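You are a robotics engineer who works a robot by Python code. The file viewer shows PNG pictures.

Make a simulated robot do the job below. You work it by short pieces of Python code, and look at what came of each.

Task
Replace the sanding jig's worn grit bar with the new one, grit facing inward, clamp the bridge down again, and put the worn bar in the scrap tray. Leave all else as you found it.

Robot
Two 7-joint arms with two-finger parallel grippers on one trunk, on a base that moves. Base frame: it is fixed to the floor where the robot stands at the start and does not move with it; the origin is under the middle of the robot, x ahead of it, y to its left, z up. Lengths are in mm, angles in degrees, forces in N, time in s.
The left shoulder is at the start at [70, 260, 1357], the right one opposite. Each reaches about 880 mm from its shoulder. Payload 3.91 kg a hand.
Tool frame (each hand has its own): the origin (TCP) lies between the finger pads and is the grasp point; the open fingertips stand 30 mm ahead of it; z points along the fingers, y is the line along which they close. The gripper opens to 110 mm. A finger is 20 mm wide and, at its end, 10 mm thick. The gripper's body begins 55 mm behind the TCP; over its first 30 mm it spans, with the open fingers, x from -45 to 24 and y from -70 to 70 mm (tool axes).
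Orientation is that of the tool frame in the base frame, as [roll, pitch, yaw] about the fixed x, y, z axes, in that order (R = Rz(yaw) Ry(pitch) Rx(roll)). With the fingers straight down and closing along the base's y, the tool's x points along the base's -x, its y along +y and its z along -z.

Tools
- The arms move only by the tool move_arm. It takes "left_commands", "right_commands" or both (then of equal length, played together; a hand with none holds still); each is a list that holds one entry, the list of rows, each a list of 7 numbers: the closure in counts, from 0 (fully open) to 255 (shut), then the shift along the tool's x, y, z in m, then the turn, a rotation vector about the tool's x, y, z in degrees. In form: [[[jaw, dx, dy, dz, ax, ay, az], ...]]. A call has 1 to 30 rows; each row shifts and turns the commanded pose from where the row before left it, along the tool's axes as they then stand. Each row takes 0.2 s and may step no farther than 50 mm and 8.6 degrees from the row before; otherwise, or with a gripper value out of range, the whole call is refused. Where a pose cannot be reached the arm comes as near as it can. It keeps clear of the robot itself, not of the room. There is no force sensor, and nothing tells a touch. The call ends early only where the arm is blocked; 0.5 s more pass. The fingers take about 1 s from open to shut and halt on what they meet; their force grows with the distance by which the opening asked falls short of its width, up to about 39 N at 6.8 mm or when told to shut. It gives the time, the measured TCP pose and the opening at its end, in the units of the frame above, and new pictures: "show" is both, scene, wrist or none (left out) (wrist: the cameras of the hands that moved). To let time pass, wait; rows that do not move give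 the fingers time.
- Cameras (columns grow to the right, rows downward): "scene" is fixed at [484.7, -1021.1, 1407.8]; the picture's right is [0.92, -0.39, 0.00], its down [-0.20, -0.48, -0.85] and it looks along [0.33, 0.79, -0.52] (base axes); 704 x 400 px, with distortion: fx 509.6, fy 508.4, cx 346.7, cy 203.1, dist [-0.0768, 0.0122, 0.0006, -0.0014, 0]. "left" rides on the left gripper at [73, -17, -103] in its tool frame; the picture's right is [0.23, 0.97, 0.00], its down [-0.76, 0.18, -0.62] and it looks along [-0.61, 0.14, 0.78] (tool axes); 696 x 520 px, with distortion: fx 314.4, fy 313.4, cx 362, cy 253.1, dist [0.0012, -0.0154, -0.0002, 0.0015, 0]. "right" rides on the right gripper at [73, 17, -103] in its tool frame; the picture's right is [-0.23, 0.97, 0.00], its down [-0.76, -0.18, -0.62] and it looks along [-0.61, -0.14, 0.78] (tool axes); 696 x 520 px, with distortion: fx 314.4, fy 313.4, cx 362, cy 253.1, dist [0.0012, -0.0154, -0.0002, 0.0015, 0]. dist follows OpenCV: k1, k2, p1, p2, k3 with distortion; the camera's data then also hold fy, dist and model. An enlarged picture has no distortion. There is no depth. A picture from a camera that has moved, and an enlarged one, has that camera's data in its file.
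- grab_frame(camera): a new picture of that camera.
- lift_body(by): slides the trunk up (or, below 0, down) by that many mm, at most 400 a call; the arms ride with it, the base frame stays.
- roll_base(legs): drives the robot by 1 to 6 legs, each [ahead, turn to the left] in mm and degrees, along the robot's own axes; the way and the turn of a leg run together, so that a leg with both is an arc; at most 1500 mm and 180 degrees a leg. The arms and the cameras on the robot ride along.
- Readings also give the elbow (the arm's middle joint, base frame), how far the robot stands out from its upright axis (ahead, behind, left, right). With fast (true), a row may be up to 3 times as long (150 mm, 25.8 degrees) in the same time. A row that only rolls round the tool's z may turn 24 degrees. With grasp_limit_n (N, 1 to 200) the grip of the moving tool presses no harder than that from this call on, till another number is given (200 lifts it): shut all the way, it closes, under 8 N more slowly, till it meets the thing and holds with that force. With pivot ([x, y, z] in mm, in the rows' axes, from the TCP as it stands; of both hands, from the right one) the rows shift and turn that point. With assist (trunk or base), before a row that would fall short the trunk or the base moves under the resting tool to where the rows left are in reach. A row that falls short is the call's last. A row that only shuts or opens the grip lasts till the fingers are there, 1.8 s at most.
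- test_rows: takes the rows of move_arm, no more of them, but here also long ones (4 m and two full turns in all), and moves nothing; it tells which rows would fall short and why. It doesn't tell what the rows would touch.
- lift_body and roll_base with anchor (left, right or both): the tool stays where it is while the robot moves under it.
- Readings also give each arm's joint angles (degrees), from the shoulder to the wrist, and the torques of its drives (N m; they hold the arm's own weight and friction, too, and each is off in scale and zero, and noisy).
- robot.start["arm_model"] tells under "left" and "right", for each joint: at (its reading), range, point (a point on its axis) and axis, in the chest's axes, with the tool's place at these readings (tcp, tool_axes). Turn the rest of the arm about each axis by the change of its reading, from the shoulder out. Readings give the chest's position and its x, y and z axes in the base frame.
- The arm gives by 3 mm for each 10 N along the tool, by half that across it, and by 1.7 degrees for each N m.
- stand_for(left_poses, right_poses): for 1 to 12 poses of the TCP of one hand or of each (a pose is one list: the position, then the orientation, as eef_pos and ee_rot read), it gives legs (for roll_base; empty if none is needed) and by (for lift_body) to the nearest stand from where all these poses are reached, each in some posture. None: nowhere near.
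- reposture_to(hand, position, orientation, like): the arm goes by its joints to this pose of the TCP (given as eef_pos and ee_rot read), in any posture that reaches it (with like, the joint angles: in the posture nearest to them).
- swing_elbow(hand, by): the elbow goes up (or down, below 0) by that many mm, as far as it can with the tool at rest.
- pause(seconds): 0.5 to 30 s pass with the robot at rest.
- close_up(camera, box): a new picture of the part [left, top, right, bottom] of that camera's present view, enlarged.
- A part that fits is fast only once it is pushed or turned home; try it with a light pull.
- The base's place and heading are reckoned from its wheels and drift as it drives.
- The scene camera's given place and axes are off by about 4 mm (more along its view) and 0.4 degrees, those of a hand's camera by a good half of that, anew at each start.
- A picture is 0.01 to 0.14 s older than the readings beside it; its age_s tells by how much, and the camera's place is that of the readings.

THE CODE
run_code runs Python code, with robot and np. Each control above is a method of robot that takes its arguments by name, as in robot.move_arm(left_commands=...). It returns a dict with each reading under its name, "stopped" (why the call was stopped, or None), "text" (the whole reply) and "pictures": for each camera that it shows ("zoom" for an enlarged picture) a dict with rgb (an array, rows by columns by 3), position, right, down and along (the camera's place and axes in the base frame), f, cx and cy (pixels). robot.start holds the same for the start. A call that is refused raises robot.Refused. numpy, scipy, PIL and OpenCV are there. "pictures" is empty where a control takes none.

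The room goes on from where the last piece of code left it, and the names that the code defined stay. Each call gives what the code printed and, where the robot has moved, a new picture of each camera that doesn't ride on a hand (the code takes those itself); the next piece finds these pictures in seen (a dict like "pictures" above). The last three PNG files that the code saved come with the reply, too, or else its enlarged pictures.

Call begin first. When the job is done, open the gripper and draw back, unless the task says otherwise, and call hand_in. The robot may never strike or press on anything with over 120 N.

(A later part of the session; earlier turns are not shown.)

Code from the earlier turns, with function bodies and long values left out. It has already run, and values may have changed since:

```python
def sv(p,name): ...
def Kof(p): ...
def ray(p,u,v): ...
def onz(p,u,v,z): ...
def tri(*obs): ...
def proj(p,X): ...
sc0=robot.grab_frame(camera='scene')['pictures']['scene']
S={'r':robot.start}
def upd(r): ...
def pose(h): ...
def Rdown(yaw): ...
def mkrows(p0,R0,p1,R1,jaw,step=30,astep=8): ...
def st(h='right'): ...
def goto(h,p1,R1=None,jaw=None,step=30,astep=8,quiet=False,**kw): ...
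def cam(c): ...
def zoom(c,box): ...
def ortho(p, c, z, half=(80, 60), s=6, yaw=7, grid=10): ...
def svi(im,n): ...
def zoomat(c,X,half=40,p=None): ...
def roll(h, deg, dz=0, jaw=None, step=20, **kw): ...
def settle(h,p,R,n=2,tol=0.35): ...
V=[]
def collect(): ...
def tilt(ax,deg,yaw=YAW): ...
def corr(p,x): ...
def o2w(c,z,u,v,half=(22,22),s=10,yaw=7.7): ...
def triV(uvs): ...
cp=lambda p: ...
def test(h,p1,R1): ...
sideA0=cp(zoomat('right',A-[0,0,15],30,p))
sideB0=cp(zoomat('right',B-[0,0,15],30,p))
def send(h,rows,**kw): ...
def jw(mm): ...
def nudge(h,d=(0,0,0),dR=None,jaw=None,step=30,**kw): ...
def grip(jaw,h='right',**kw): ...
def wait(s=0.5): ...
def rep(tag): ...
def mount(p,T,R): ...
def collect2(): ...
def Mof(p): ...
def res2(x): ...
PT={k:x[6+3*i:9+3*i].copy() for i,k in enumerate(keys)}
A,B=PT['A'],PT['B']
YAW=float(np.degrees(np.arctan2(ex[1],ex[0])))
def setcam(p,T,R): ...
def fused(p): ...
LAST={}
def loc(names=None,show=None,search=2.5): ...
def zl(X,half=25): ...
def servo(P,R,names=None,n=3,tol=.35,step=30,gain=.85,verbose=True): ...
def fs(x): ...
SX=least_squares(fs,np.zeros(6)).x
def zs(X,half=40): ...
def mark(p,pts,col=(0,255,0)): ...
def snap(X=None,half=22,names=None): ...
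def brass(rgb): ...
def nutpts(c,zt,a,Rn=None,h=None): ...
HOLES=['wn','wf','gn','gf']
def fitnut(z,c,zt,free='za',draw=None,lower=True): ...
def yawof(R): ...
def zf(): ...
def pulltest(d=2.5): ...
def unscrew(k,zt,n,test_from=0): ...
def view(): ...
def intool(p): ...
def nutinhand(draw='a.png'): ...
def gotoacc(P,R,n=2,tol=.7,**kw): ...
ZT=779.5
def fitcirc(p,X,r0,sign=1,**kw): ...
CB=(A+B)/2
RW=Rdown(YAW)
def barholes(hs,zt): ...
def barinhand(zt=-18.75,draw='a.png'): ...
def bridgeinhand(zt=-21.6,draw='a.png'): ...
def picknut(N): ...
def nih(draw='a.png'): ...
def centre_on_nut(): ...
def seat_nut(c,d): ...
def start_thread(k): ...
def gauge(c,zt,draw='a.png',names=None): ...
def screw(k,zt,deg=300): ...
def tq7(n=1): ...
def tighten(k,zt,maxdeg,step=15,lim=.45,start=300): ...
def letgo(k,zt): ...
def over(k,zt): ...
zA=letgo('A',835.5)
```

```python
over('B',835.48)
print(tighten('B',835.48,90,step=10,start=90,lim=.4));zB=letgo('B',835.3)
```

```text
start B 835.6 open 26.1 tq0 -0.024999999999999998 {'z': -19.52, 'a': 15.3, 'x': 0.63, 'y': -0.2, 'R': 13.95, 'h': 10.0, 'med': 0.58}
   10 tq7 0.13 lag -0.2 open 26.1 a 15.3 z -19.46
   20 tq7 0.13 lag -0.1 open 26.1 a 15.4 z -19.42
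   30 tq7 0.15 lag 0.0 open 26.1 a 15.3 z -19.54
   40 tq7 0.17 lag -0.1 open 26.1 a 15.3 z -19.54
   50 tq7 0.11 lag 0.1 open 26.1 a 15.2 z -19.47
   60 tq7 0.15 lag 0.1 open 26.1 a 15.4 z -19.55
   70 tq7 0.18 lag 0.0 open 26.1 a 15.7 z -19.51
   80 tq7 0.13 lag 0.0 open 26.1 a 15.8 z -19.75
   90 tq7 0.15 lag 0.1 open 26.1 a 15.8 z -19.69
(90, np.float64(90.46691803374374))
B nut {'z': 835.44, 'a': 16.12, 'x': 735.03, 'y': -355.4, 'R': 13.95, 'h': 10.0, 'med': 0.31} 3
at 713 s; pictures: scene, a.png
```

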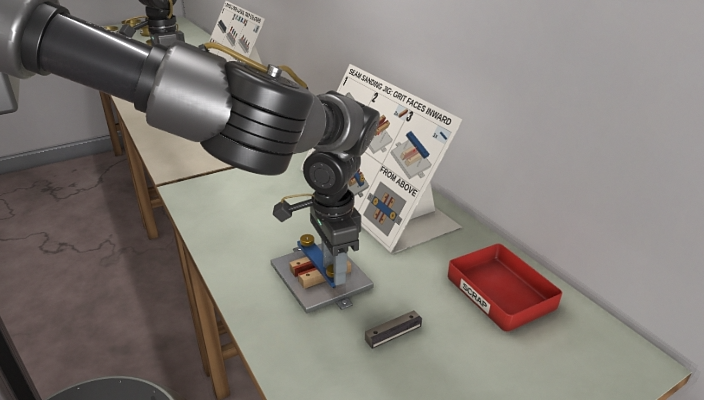

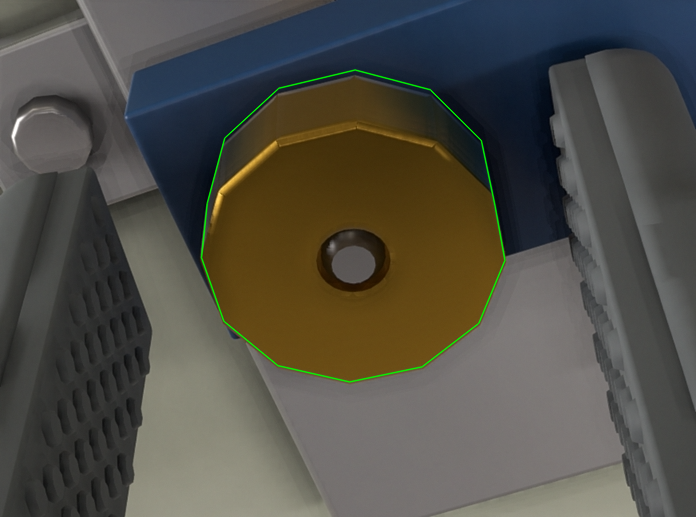

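```python
over('A',835.45)
print(tighten('A',835.45,90,step=10,start=90,lim=.35));zA=letgo('A',835.3)
def proud(k):
    c=PT[k];T,R,m=loc(HOLES);z=zl([c[0],c[1],835.5],24)
    P,r,sc,im=fitcirc(z,c,2.02,-1,search=1.5,rr=.1);d=fitnut(z,P,835.5,'zay')
    print(k,'stud',P-c,round(r,2),round(sc,2),'stud above nut',round(c[2]-d['z'],2),d)
proud('A')
z=setcam(V[0]['z'],*V[0]['pose']);P,r,sc,im=fitcirc(z,A,2.02,-1,search=3,rr=.1);d=fitnut(z,P,835.5,'zay');print('orig A',P-A,r,sc,A[2]-d['z'],d)
```

```text
start A 835.45 open 26.1 tq0 0.04 {'z': -19.65, 'a': 15.33, 'x': 0.04, 'y': -0.19, 'R': 13.95, 'h': 10.0, 'med': 0.49}
   10 tq7 0.07 lag 0.0 open 26.1 a 15.4 z -19.47
   20 tq7 0.14 lag 0.1 open 26.1 a 15.5 z -19.30
   30 tq7 0.14 lag 0.3 open 26.1 a 15.6 z -19.34
   40 tq7 0.10 lag 0.2 open 26.1 a 15.6 z -19.32
   50 tq7 0.12 lag 0.1 open 26.1 a 15.6 z -19.36
   60 tq7 0.15 lag 0.1 open 26.1 a 15.7 z -19.44
   70 tq7 0.18 lag 0.3 open 26.1 a 15.9 z -19.39
   80 tq7 0.17 lag 0.4 open 26.1 a 16.1 z -19.39
   90 tq7 0.51 lag 0.6 open 26.7 a 21.1 z -19.15
(90, np.float64(90.3183861459394))
A nut {'z': 835.19, 'a': 21.97, 'x': 721.05, 'y': -248.04, 'R': 13.95, 'h': 10.0, 'med': 0.29} 3
A stud [-0.35  0.55  0.  ] 2.02 1.09 stud above nut 1.04 {'z': 835.66, 'a': 22.25, 'x': 720.7, 'y': -247.98, 'R': 13.95, 'h': 10.0, 'med': 0.28}
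orig A [ 0.31 -0.77  0.  ] 2.0010260181159416 1.0423991329820241 0.9797974970538235 {'z': 835.72, 'a': 13.12, 'x': 721.36, 'y': -249.32, 'R': 13.95, 'h': 10.0, 'med': 0.28}
at 740 s; pictures: scene, a.png
```

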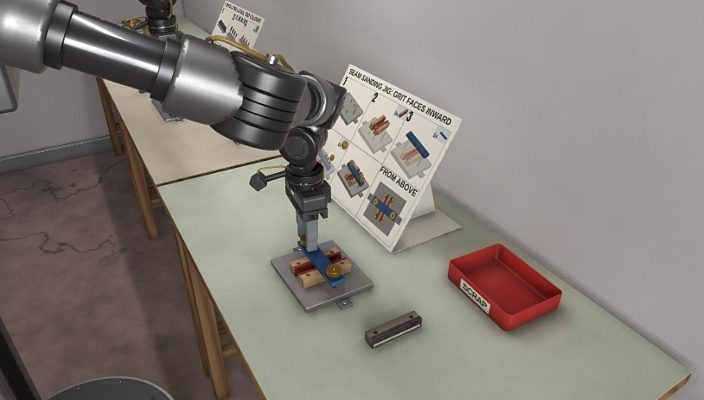

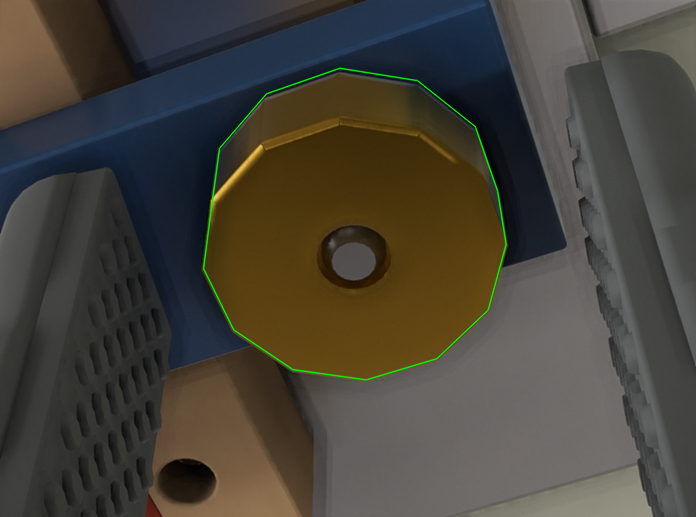

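```python
over('B',835.44)
proud('B')
print(tighten('B',835.44,120,step=6,start=120,lim=.38));zB=letgo('B',835.2)
proud('B')
```

```text
B stud [-0.14  0.54  0.  ] 2.01 1.12 stud above nut 1.01 {'z': 835.49, 'a': 16.09, 'x': 734.9, 'y': -355.38, 'R': 13.95, 'h': 10.0, 'med': 0.29}
start B 835.31 open 26.1 tq0 0.009999999999999998 {'z': -19.34, 'a': 15.23, 'x': 0.36, 'y': -0.05, 'R': 13.95, 'h': 10.0, 'med': 0.51}
   6 tq7 0.14 lag 0.3 open 26.1 a 15.9 z -19.41
   12 tq7 0.22 lag 0.2 open 26.1 a 16.0 z -19.75
   18 tq7 0.22 lag 0.3 open 26.1 a 16.2 z -19.80
   24 tq7 0.13 lag 0.0 open 26.1 a 16.5 z -19.71
   30 tq7 0.16 lag 0.4 open 26.1 a 16.9 z -19.73
   36 tq7 0.12 lag 0.2 open 26.1 a 17.6 z -19.73
   42 tq7 0.17 lag -0.1 open 26.1 a 17.6 z -19.52
   48 tq7 0.12 lag 0.4 open 26.3 a 17.9 z -19.55
   54 tq7 0.15 lag 0.4 open 26.3 a 18.5 z -19.84
   60 tq7 0.56 lag 1.0 open 26.3 a 19.8 z -20.06
(60, np.float64(121.1177254555986))
B nut {'z': 835.3, 'a': 21.93, 'x': 735.03, 'y': -355.33, 'R': 13.95, 'h': 10.0, 'med': 0.28} 3
B stud [-0.1  0.6  0. ] 2.01 1.12 stud above nut 1.07 {'z': 835.43, 'a': 21.92, 'x': 734.94, 'y': -355.31, 'R': 13.95, 'h': 10.0, 'med': 0.28}
at 770 s; pictures: scene, a.png
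```

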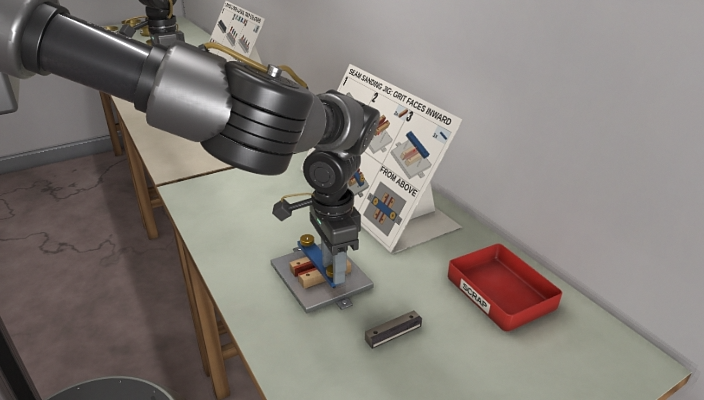

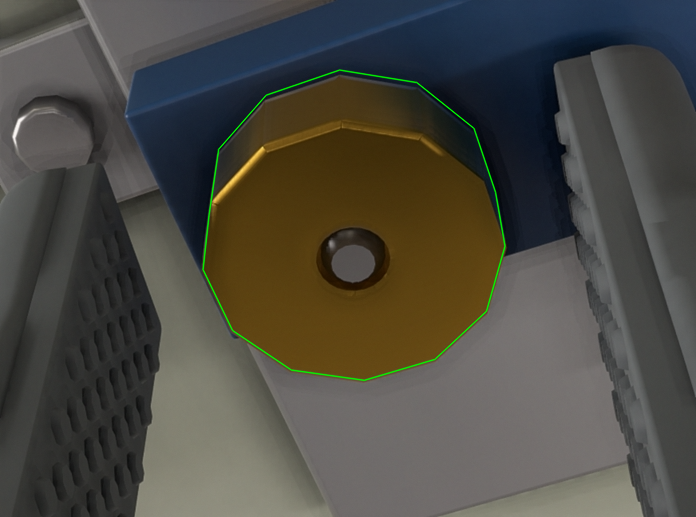

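```python
nudge('right',[0,0,45],step=15)
goto('right',[A[0],A[1],885],Rdown(0),jaw=0);wait();proud('A')
goto('right',[660,-310,920],tilt('y',-25),quiet=True)
goto('right',[640,-313.6,887.3],tilt('y',-40));wait()
p=view();sA=zl(A-[0,0,15],30);sB=zl(B-[0,0,15],30)
svi(np.vstack([np.hstack([sideA0['rgb'][::-1,::-1],sideB0['rgb'][::-1,::-1]]),np.hstack([sA['rgb'][::-1,::-1],sB['rgb'][::-1,::-1]])]),'a.png')
svi(zl([CB[0],CB[1],805],75)['rgb'][::-1,::-1].copy(),'b.png')
goto('right',[665,-305,920],tilt('y',-25),quiet=True)
goto('right',[700,-330,930],Rdown(YAW))
zt1=corr(zoom('scene',[430,230,580,340]),SX);sv(zt1,'c.png')
```

```text
right pos [721.7, -248.7, 885.4] rot [179.8, 0.1, 179.7] open 110.2 q [67.8, 20.9, -92.1, 74.5, -74.2, -17.2, 148.3] tq [22.66, -0.09, 5.88, 1.29, 0.21, -0.06, -0.02] t 772.7
A stud [-0.27  0.67  0.  ] 1.99 0.97 stud above nut 0.98 {'z': 835.72, 'a': 22.13, 'x': 720.77, 'y': -247.91, 'R': 13.95, 'h': 10.0, 'med': 0.26}
right pos [639.7, -313.6, 887.9] rot [179.5, 39.8, -172.3] open 110.2 q [56.9, 45.6, -115.5, 118.2, 5.8, -68.9, 101.1] tq [14.96, 2.47, 4.1, 3.5, 1.0, -0.09, 0.06] t 776.0
NOTE ["right hand out of reach, approached as far as the arm can: row 2 (row 2: the arm would meet the robot's body; short by 6.0 mm and 4.0 degrees)"]
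right pos [677.2, -315.0, 923.4] rot [180.0, 16.1, -172.3] open 110.2 q [7.4, -5.4, 6.4, 111.6, -17.9, -102.9, 9.1] tq [11.32, -2.25, -2.33, 6.59, 0.1, 0.24, -0.02] t 781.6
at 782 s; pictures: scene, a.png, b.png, c.png
```

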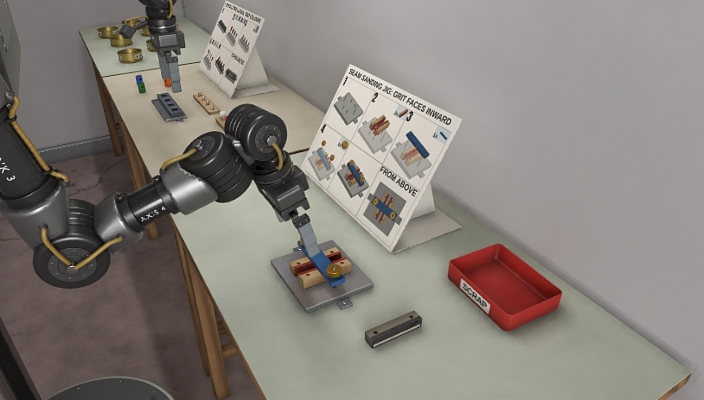

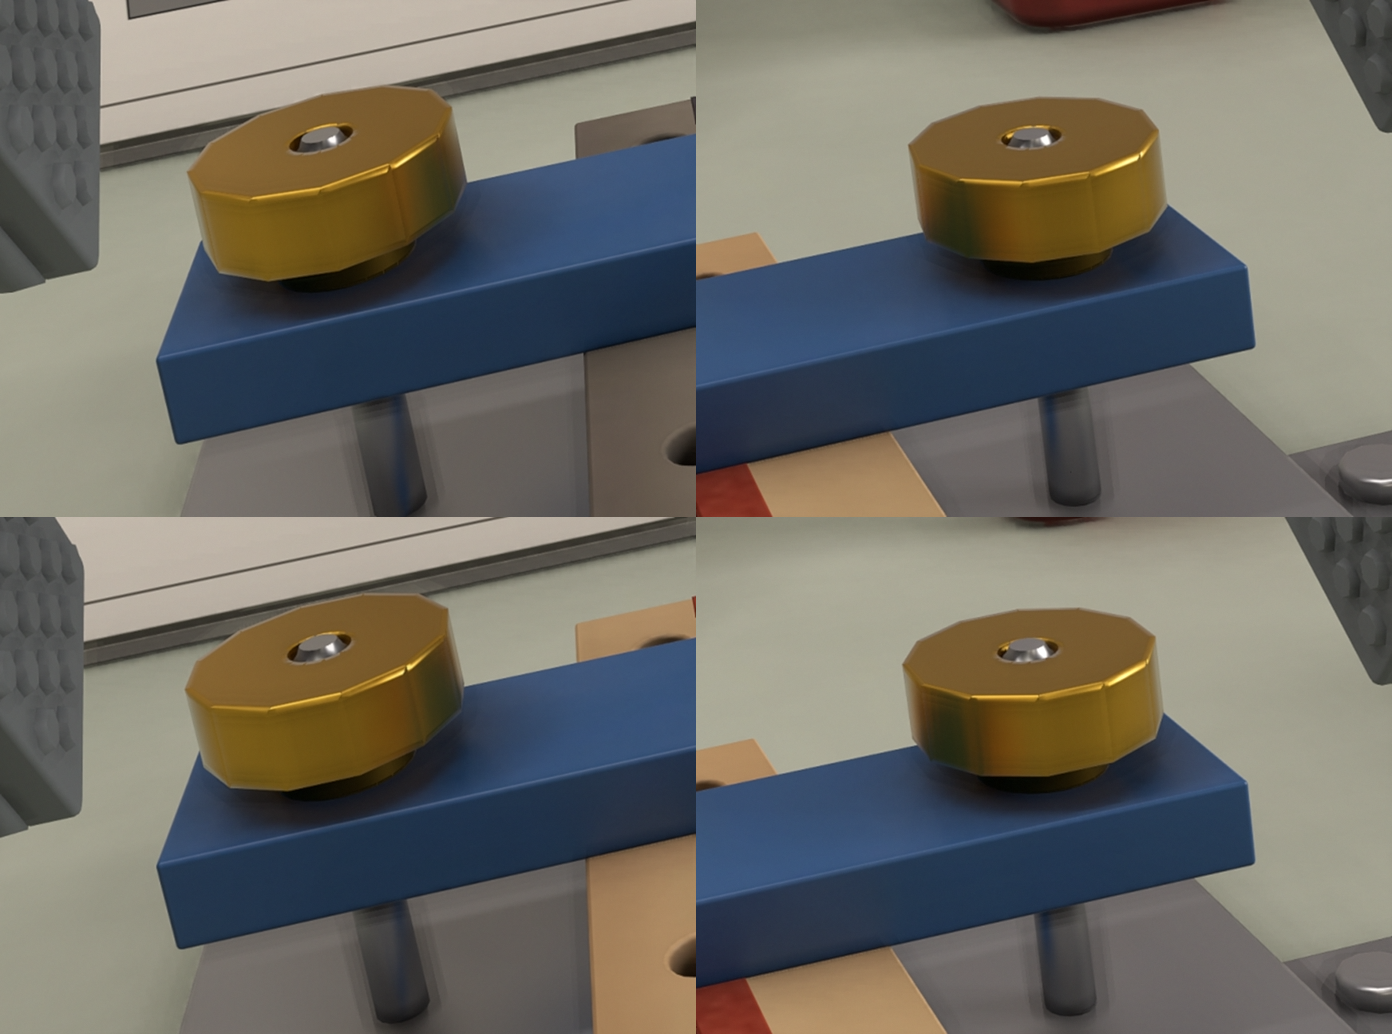

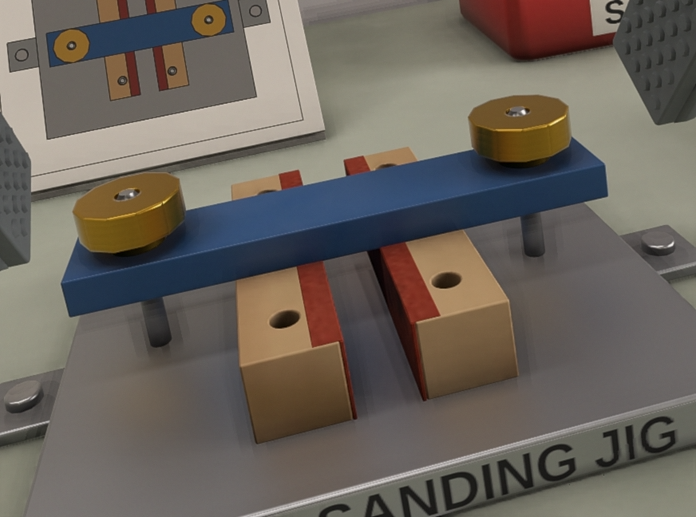

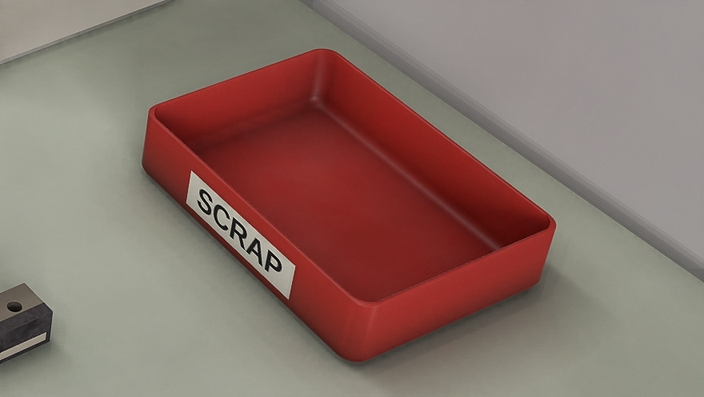

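```python
for zz in (815,820,825):
    cs=[onz(zt1,u,v,zz) for u,v in [(150,110),(322,49),(556,222),(368,305)]];print(zz,np.array(cs)[:,:2].ravel(),np.mean(cs,0))
print('bottom corner',onz(zt1,355,362,ZT),onz(zt1,143,168,ZT),onz(zt1,541,279,ZT))
r=upd(robot.swing_elbow(hand='right',by=250));st();print(r['right_elbow'])
test('right',[680,-380,990],tilt('y',-16))
```

```text
815 [ 955.72 -396.08 1076.16 -385.74 1093.22 -550.47  969.73 -561.8 ] [1023.71 -473.52  815.  ]
820 [ 951.74 -401.35 1071.17 -391.1  1088.08 -554.45  965.63 -565.69] [1019.15 -478.15  820.  ]
825 [ 947.75 -406.62 1066.18 -396.46 1082.95 -558.43  961.53 -569.57] [1014.6  -482.77  825.  ]
bottom corner [ 968.53 -563.09  779.5 ] [ 952.53 -401.05  779.5 ] [1091.61 -552.8   779.5 ]
right pos [677.8, -314.2, 923.1] rot [180.0, 16.2, -172.3] open 110.2 q [8.8, -10.0, 14.2, 111.2, -32.8, -103.7, 15.3] tq [12.09, -2.78, -2.87, 6.31, 0.06, 0.2, 0.06] t 782.5
[347.3, -310.6, 990.6]
right hand would fall short: row 1, 2, 3 (row 1: the arm would meet the robot's body; short by 29.0 mm and 0.0 degrees; another posture of the arm reaches the last pose; with assist the robot looks for a place from which the rows are in reach)
at 782 s; pictures: scene
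```

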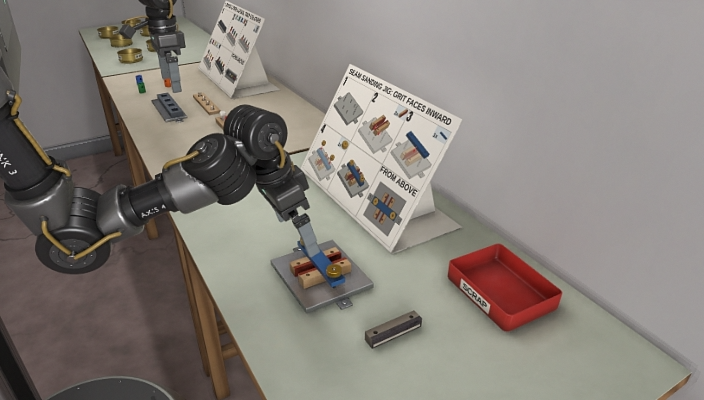

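```python
r=upd(robot.lift_body(by=60));st();print(r['trunk travel left (down, up)'])
try:
    r=upd(robot.reposture_to(hand='right',position=[680,-430,1010],orientation=[180,0,-172.5],like=[72,40,-95,90,-72,-14,140]));st();print(r['right_elbow'],r['chest position'])
except robot.Refused as e: print(e)
```

```text
right pos [678.0, -314.5, 981.4] rot [180.0, 16.1, -172.3] open 110.2 q [8.8, -10.1, 14.6, 111.1, -33.6, -103.7, 15.6] tq [12.5, -3.07, -2.22, 6.11, 0.2, 0.13, 0.01] t 783.8
[-925.0, 15.0]
right pos [680.3, -430.8, 1009.7] rot [-179.9, 0.1, -172.2] open 110.2 q [74.8, 49.8, -95.0, 100.5, -75.3, -12.8, 138.3] tq [17.9, 2.03, 6.4, 0.88, -0.05, -0.01, -0.01] t 787.4
[554.4, -616.7, 1340.3] [168.7, -126.1, 1413.2]
at 787 s; pictures: scene
```

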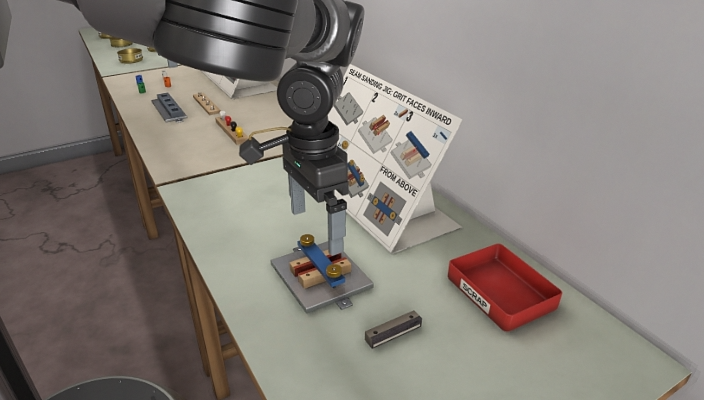

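```python
r=upd(robot.lift_body(by=-60));st()
goto('right',[789.3,-489.4,890],RW,jaw=jw(44))
gotoacc([789.3,-489.4,818.5],RW,step=15)
barinhand(draw='a.png')
print(grip(255));wait()
nudge('right',[0,0,10],step=5);nudge('right',[0,0,120],step=25);st();sv(cam('right'),'b.png')
TR=np.array([1021,-474.])
print(robot.stand_for(right_poses=[[*TR,820,180,0,-85],[*TR,900,180,0,-85]])['text'])
```

```text
right pos [679.6, -432.2, 949.9] rot [-179.9, 0.1, -172.2] open 110.2 q [74.3, 49.6, -94.7, 100.0, -75.2, -13.0, 137.8] tq [18.66, 1.32, 5.88, 0.83, 0.08, -0.13, -0.03] t 788.7
right pos [789.7, -487.8, 888.4] rot [-179.9, -0.1, -172.6] open 43.9 q [73.0, 38.3, -101.6, 57.2, -64.2, 0.5, 109.5] tq [22.53, 2.42, 4.56, -0.58, 0.1, -0.08, 0.07] t 790.2
at [ 788.76 -490.52  817.97] [ 0.62  0.19 -0.06]
in hand [-35.59   1.2  -18.53] [ 36.7    1.54 -18.53] r [np.float64(3.57), np.float64(3.52)] sc [np.float64(0.99), np.float64(0.93)]
21.9
right pos [790.1, -488.3, 949.6] rot [179.4, -0.1, -172.6] open 21.9 q [79.3, 41.9, -101.2, 64.8, -70.0, 1.1, 112.9] tq [23.38, 0.92, 5.37, -1.11, -0.11, 0.04, 0.0] t 797.2
legs: [[0.0, -18.4], [237.2, 0.0], [0.0, 18.4]]
by: -200.0
at 797 s; pictures: scene, a.png, b.png
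```

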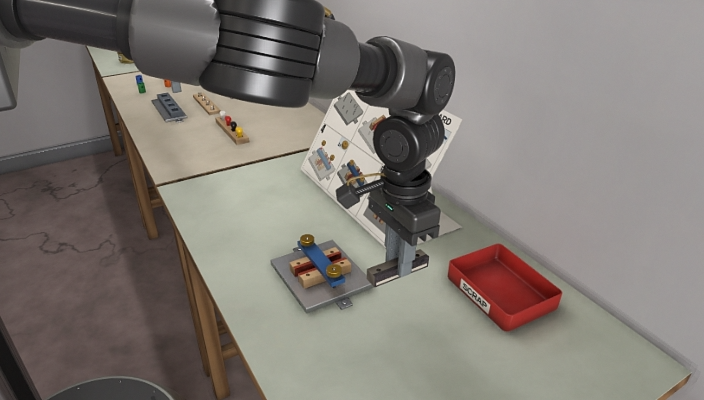

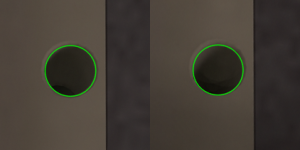

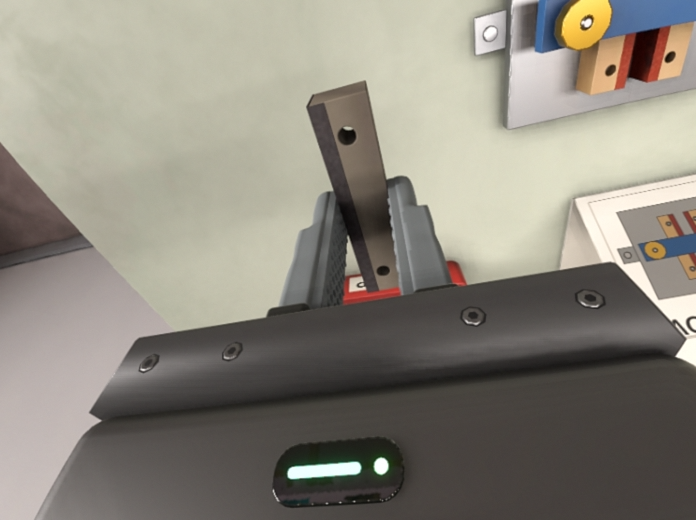

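```python
goto('right',[640,-440,1000],RW)
r=upd(robot.roll_base(legs=[[0,-80.6],[173,0]]));print(r['robot x, y, heading'],r['stopped'])
if not r['stopped']:
    r=upd(robot.roll_base(legs=[[0,116]]))
print(r['text'])
```

```text
right pos [639.2, -441.6, 1000.0] rot [-179.9, -0.1, -172.7] open 21.9 q [90.6, 54.4, -109.9, 115.6, -72.4, -7.9, 149.0] tq [17.46, -0.51, 6.18, 0.26, -0.03, 0.02, 0.07] t 799.0
[217.0, -293.3, -74.1] None
clock: 809.7
left_eef_pos: [313.6, 241.6, 1039.3]
left_ee_rot: [179.8, 0.1, -139.6]
left_opening: 110.2
left_joint angles: [100.0, 51.7, -115.0, 123.5, -72.3, -4.1, 159.9]
left_joint torques: [15.84, -2.89, 8.59, 0.12, -0.12, 0.03, 0.11]
left_elbow: [109.7, 330.5, 1379.3]
right_eef_pos: [781.5, -287.6, 1000.3]
right_ee_rot: [-179.7, 0.2, -138.8]
right_opening: 21.9
right_joint angles: [90.5, 54.3, -109.6, 115.7, -72.7, -8.2, 149.2]
right_joint torques: [16.92, -0.94, 6.0, 0.33, -0.03, -0.2, 0.07]
right_elbow: [805.8, -506.8, 1339.0]
trunk travel left (down, up): [-859.0, 81.0]
robot x, y, heading: [215.1, -289.6, 40.2]
stands out: [502.0, 284.0, 615.0, 626.0]
chest position: [214.7, -291.1, 1349.2]
chest axes: [[0.7624, 0.6471, -0.0002], [-0.6471, 0.7624, -0.0002], [0.0, 0.0002, 1.0]]
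at 810 s; pictures: scene
```

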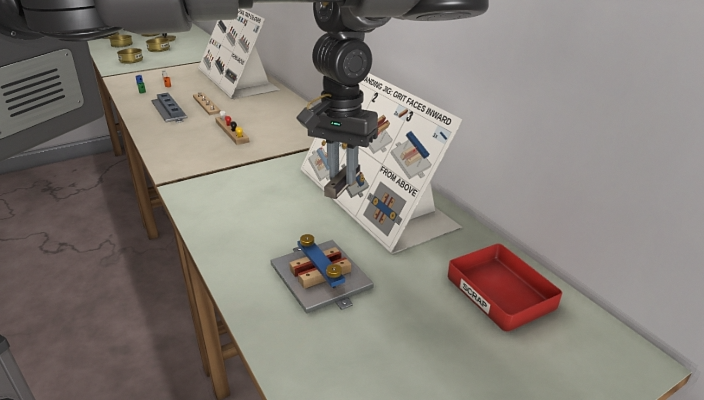

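```python
goto('right',[850,-490,1000],Rdown(41))
roll('right',54)
r=upd(robot.lift_body(by=-100));st();st('left')
RT=Rdown(95)
p0,R0=pose('right')
rows=mkrows(p0,R0,[1018,-474,895],RT,255,45)+mkrows(np.array([1018,-474,895.]),RT,[1018,-474,818],RT,255,40)
print(robot.test_rows(right_commands=[rows])['text'])
sv(view(),'a.png')
```

```text
right pos [849.1, -491.5, 999.2] rot [-179.7, 0.1, -138.9] open 21.9 q [91.8, 82.8, -111.7, 106.3, -70.8, -5.6, 111.8] tq [10.51, -1.59, 6.25, 0.17, -0.12, -0.13, 0.0] t 811.8
right pos [849.5, -491.4, 899.5] rot [180.0, 0.0, -85.2] open 21.9 q [93.9, 82.6, -114.0, 106.1, -70.5, -4.9, 58.0] tq [10.28, -3.15, 6.33, -0.2, 0.21, -0.14, -0.04] t 814.7
left pos [314.7, 240.4, 941.4] rot [179.9, 0.0, -139.7] open 110.2 q [99.2, 51.6, -115.3, 123.2, -71.8, -4.9, 159.6] tq [15.61, -2.57, 8.13, 0.44, -0.01, -0.14, 0.1] t 814.7
every row is in reach
at 815 s; pictures: scene, a.png
```

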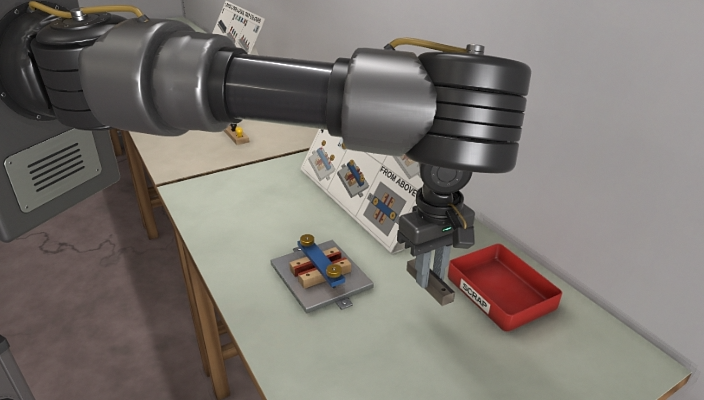

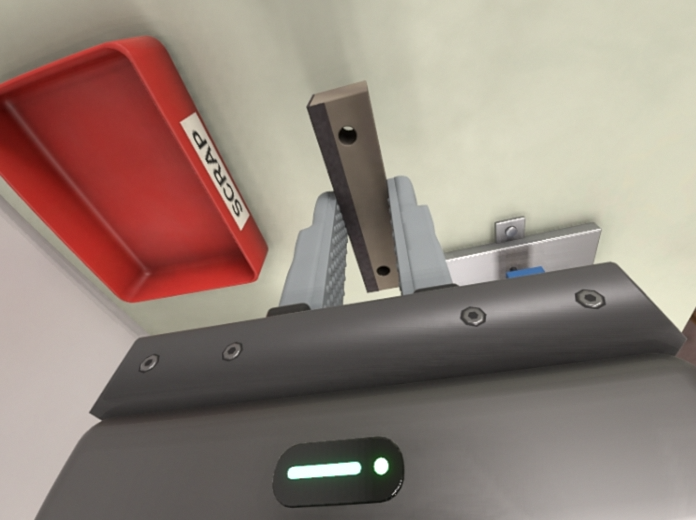

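```python
pa=LAST['p'];print([onz(pa,u,v,816)[:2] for u,v in[(120,43),(257,279),(125,301)]])
goto('right',[1015,-474,895],RT);wait()
p=view();svi(ortho(p,[1015,-474],816,half=(130,100),s=3.5,yaw=5),'a.png');sv(p,'b.png')
```

```text
[array([ 963.1 , -570.92]), array([ 951.66, -403.64]), array([1076.9 , -395.52])]
right pos [1014.5, -473.0, 896.3] rot [-179.9, 0.0, -84.5] open 21.9 q [88.8, 60.1, -115.0, 54.3, -68.1, 14.2, 31.9] tq [17.53, -0.48, 4.15, -2.02, 0.23, -0.21, 0.14] t 816.5
at 817 s; pictures: scene, a.png, b.png
```

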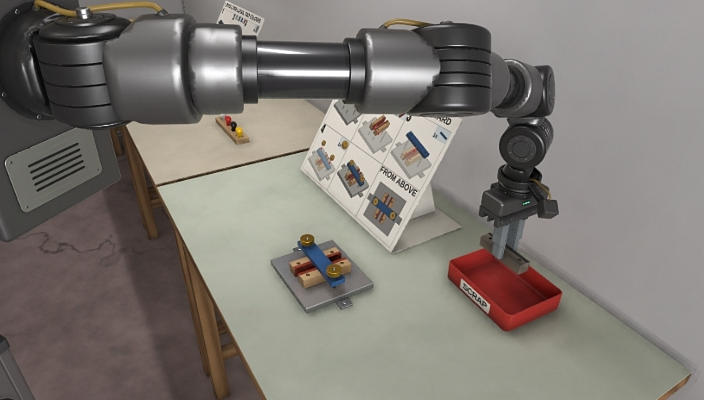

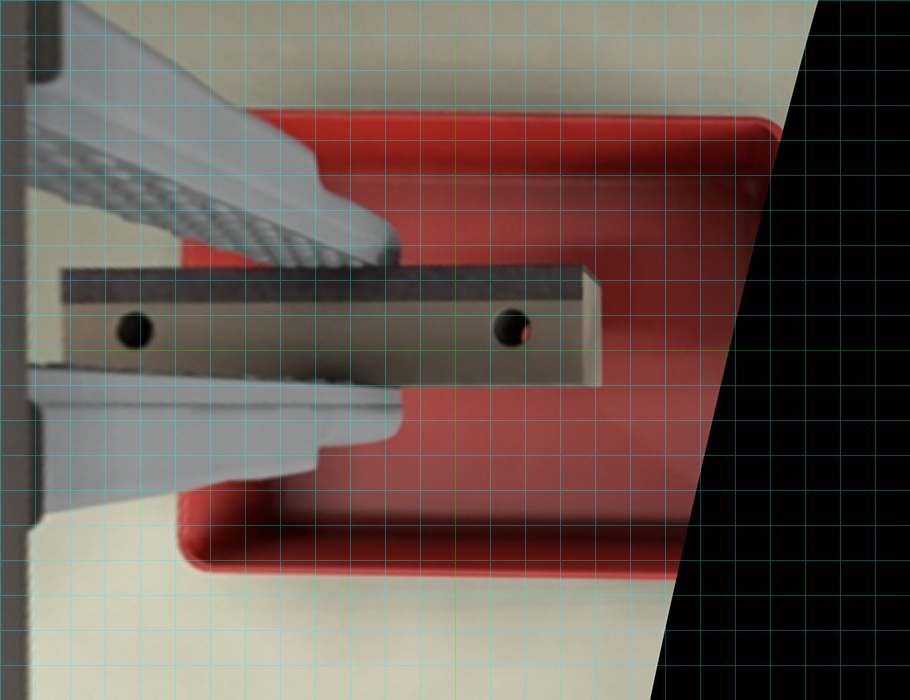

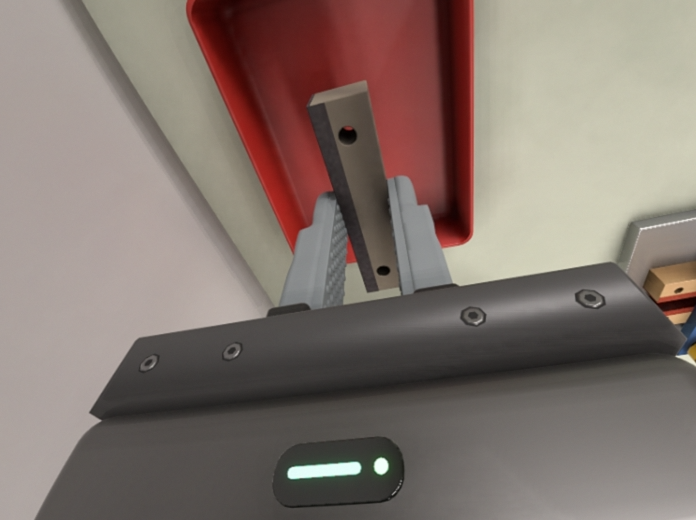

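```python
T,R=gotoacc([1017.5,-482,829],RT,step=15);z0=T[2]
for i in range(9):
    nudge('right',[0,0,-1.5]);wait();zz=zf();zc_=z0-1.5*(i+1);print(zc_,zz,S['r']['right_joint torques'])
    if zz-zc_>1.8 or zc_<817.5:break
sv(cam('right'),'a.png')
```

```text
at [1017.27 -482.    830.2 ] [ 0.25 -0.03 -0.16]
828.6963559274708 828.6815301683175 [18.27, 2.99, 2.88, -2.74, 0.04, 0.0, 0.06]
827.1963559274708 827.4265185893336 [18.14, 3.08, 3.42, -2.82, 0.06, -0.11, -0.01]
825.6963559274708 824.5563286032612 [18.34, 2.97, 3.22, -2.58, 0.05, -0.03, 0.03]
824.1963559274708 823.7833805003775 [17.58, 3.66, 3.08, -3.02, 0.09, -0.09, 0.01]
822.6963559274708 822.8262067391688 [16.52, 2.77, 2.18, -1.98, 0.14, 0.05, 0.05]
821.1963559274708 822.8313877784617 [15.2, 2.38, 2.3, -2.34, 0.24, 0.07, -0.02]
819.6963559274708 822.7966207040063 [14.41, 1.98, 2.21, -1.67, 0.14, 0.15, -0.07]
at 827 s; pictures: scene, a.png
```

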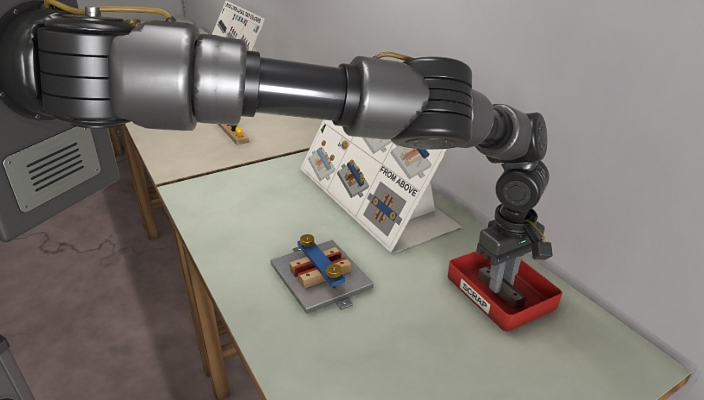

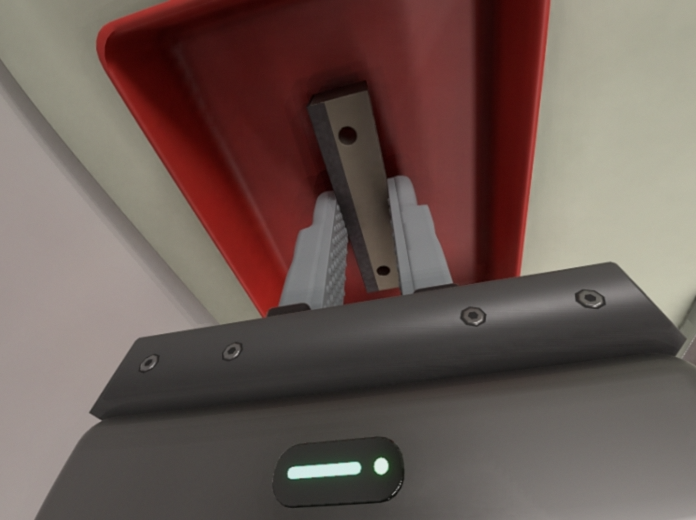

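```python
nudge('right',[0,0,2.3]);grip(jw(44));wait()
nudge('right',[0,0,85],step=20);grip(0)
goto('right',[850,-500,910],RT)
r=upd(robot.lift_body(by=100))
goto('right',[760,-560,1030],RT);wait(2);st('left')
sv(zoom('scene',[430,230,580,340]),'a.png');sv(zoom('scene',[260,220,390,320]),'b.png')
s1=cam('scene');svi(np.vstack([sc0['rgb'],s1['rgb']]),'c.png')
```

```text
right pos [851.1, -500.9, 910.6] rot [-179.7, 0.5, -85.2] open 110.2 q [92.1, 84.7, -109.4, 106.6, -72.8, -4.7, 56.6] tq [9.73, -2.47, 6.18, -0.43, -0.08, -0.07, -0.01] t 833.2
right pos [760.6, -559.2, 1029.5] rot [179.8, -0.2, -85.1] open 110.2 q [95.3, 100.8, -109.6, 124.8, -78.8, -8.9, 58.6] tq [4.09, -3.17, 6.24, 0.31, -0.16, 0.04, 0.1] t 836.5
left pos [314.8, 239.7, 1039.9] rot [179.9, -0.1, -139.6] open 110.2 q [98.4, 51.4, -115.6, 122.6, -71.2, -5.6, 159.2] tq [16.13, -2.06, 8.23, -0.01, -0.08, -0.08, 0.09] t 838.5
at 838 s; pictures: scene, a.png, b.png, c.png
```

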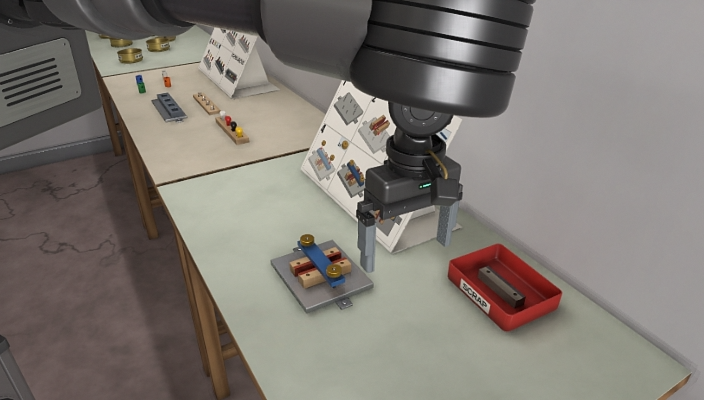

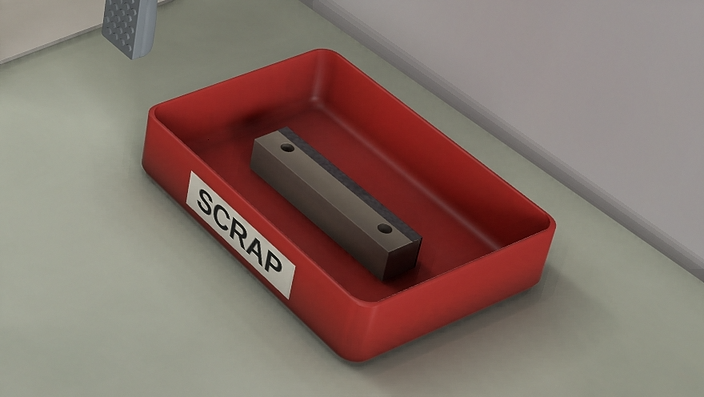

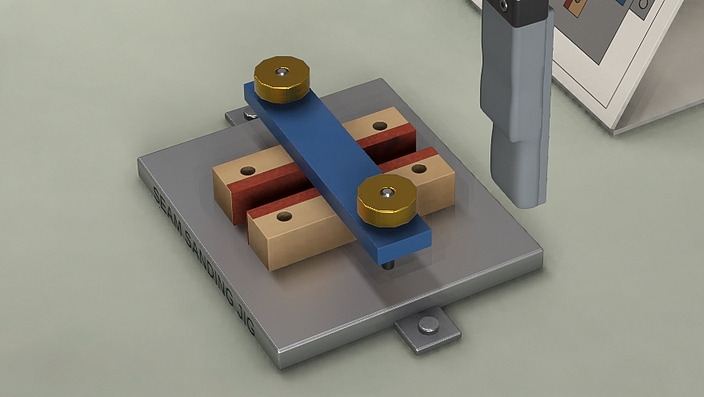

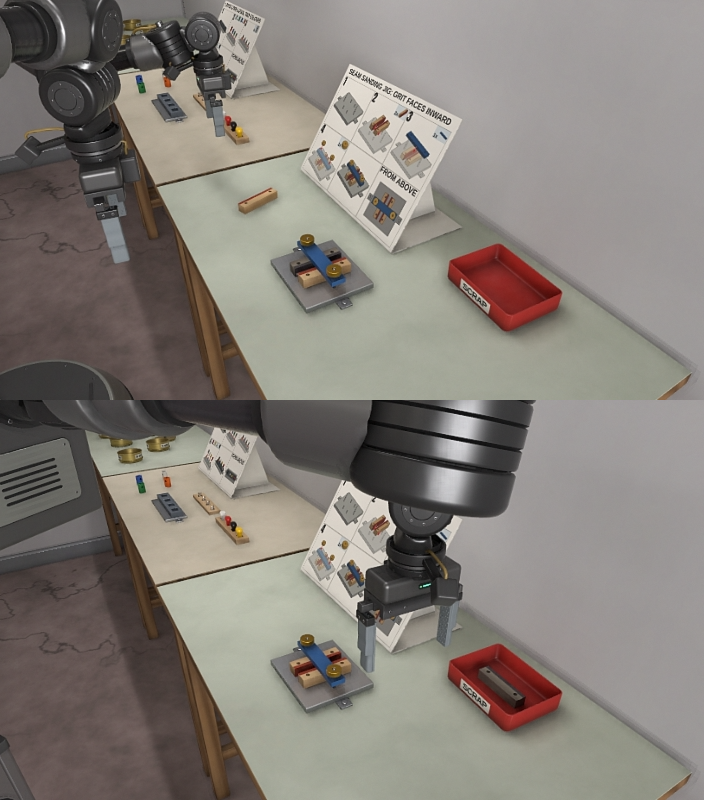

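Request:
hand_in()

```text
Handed in.
```

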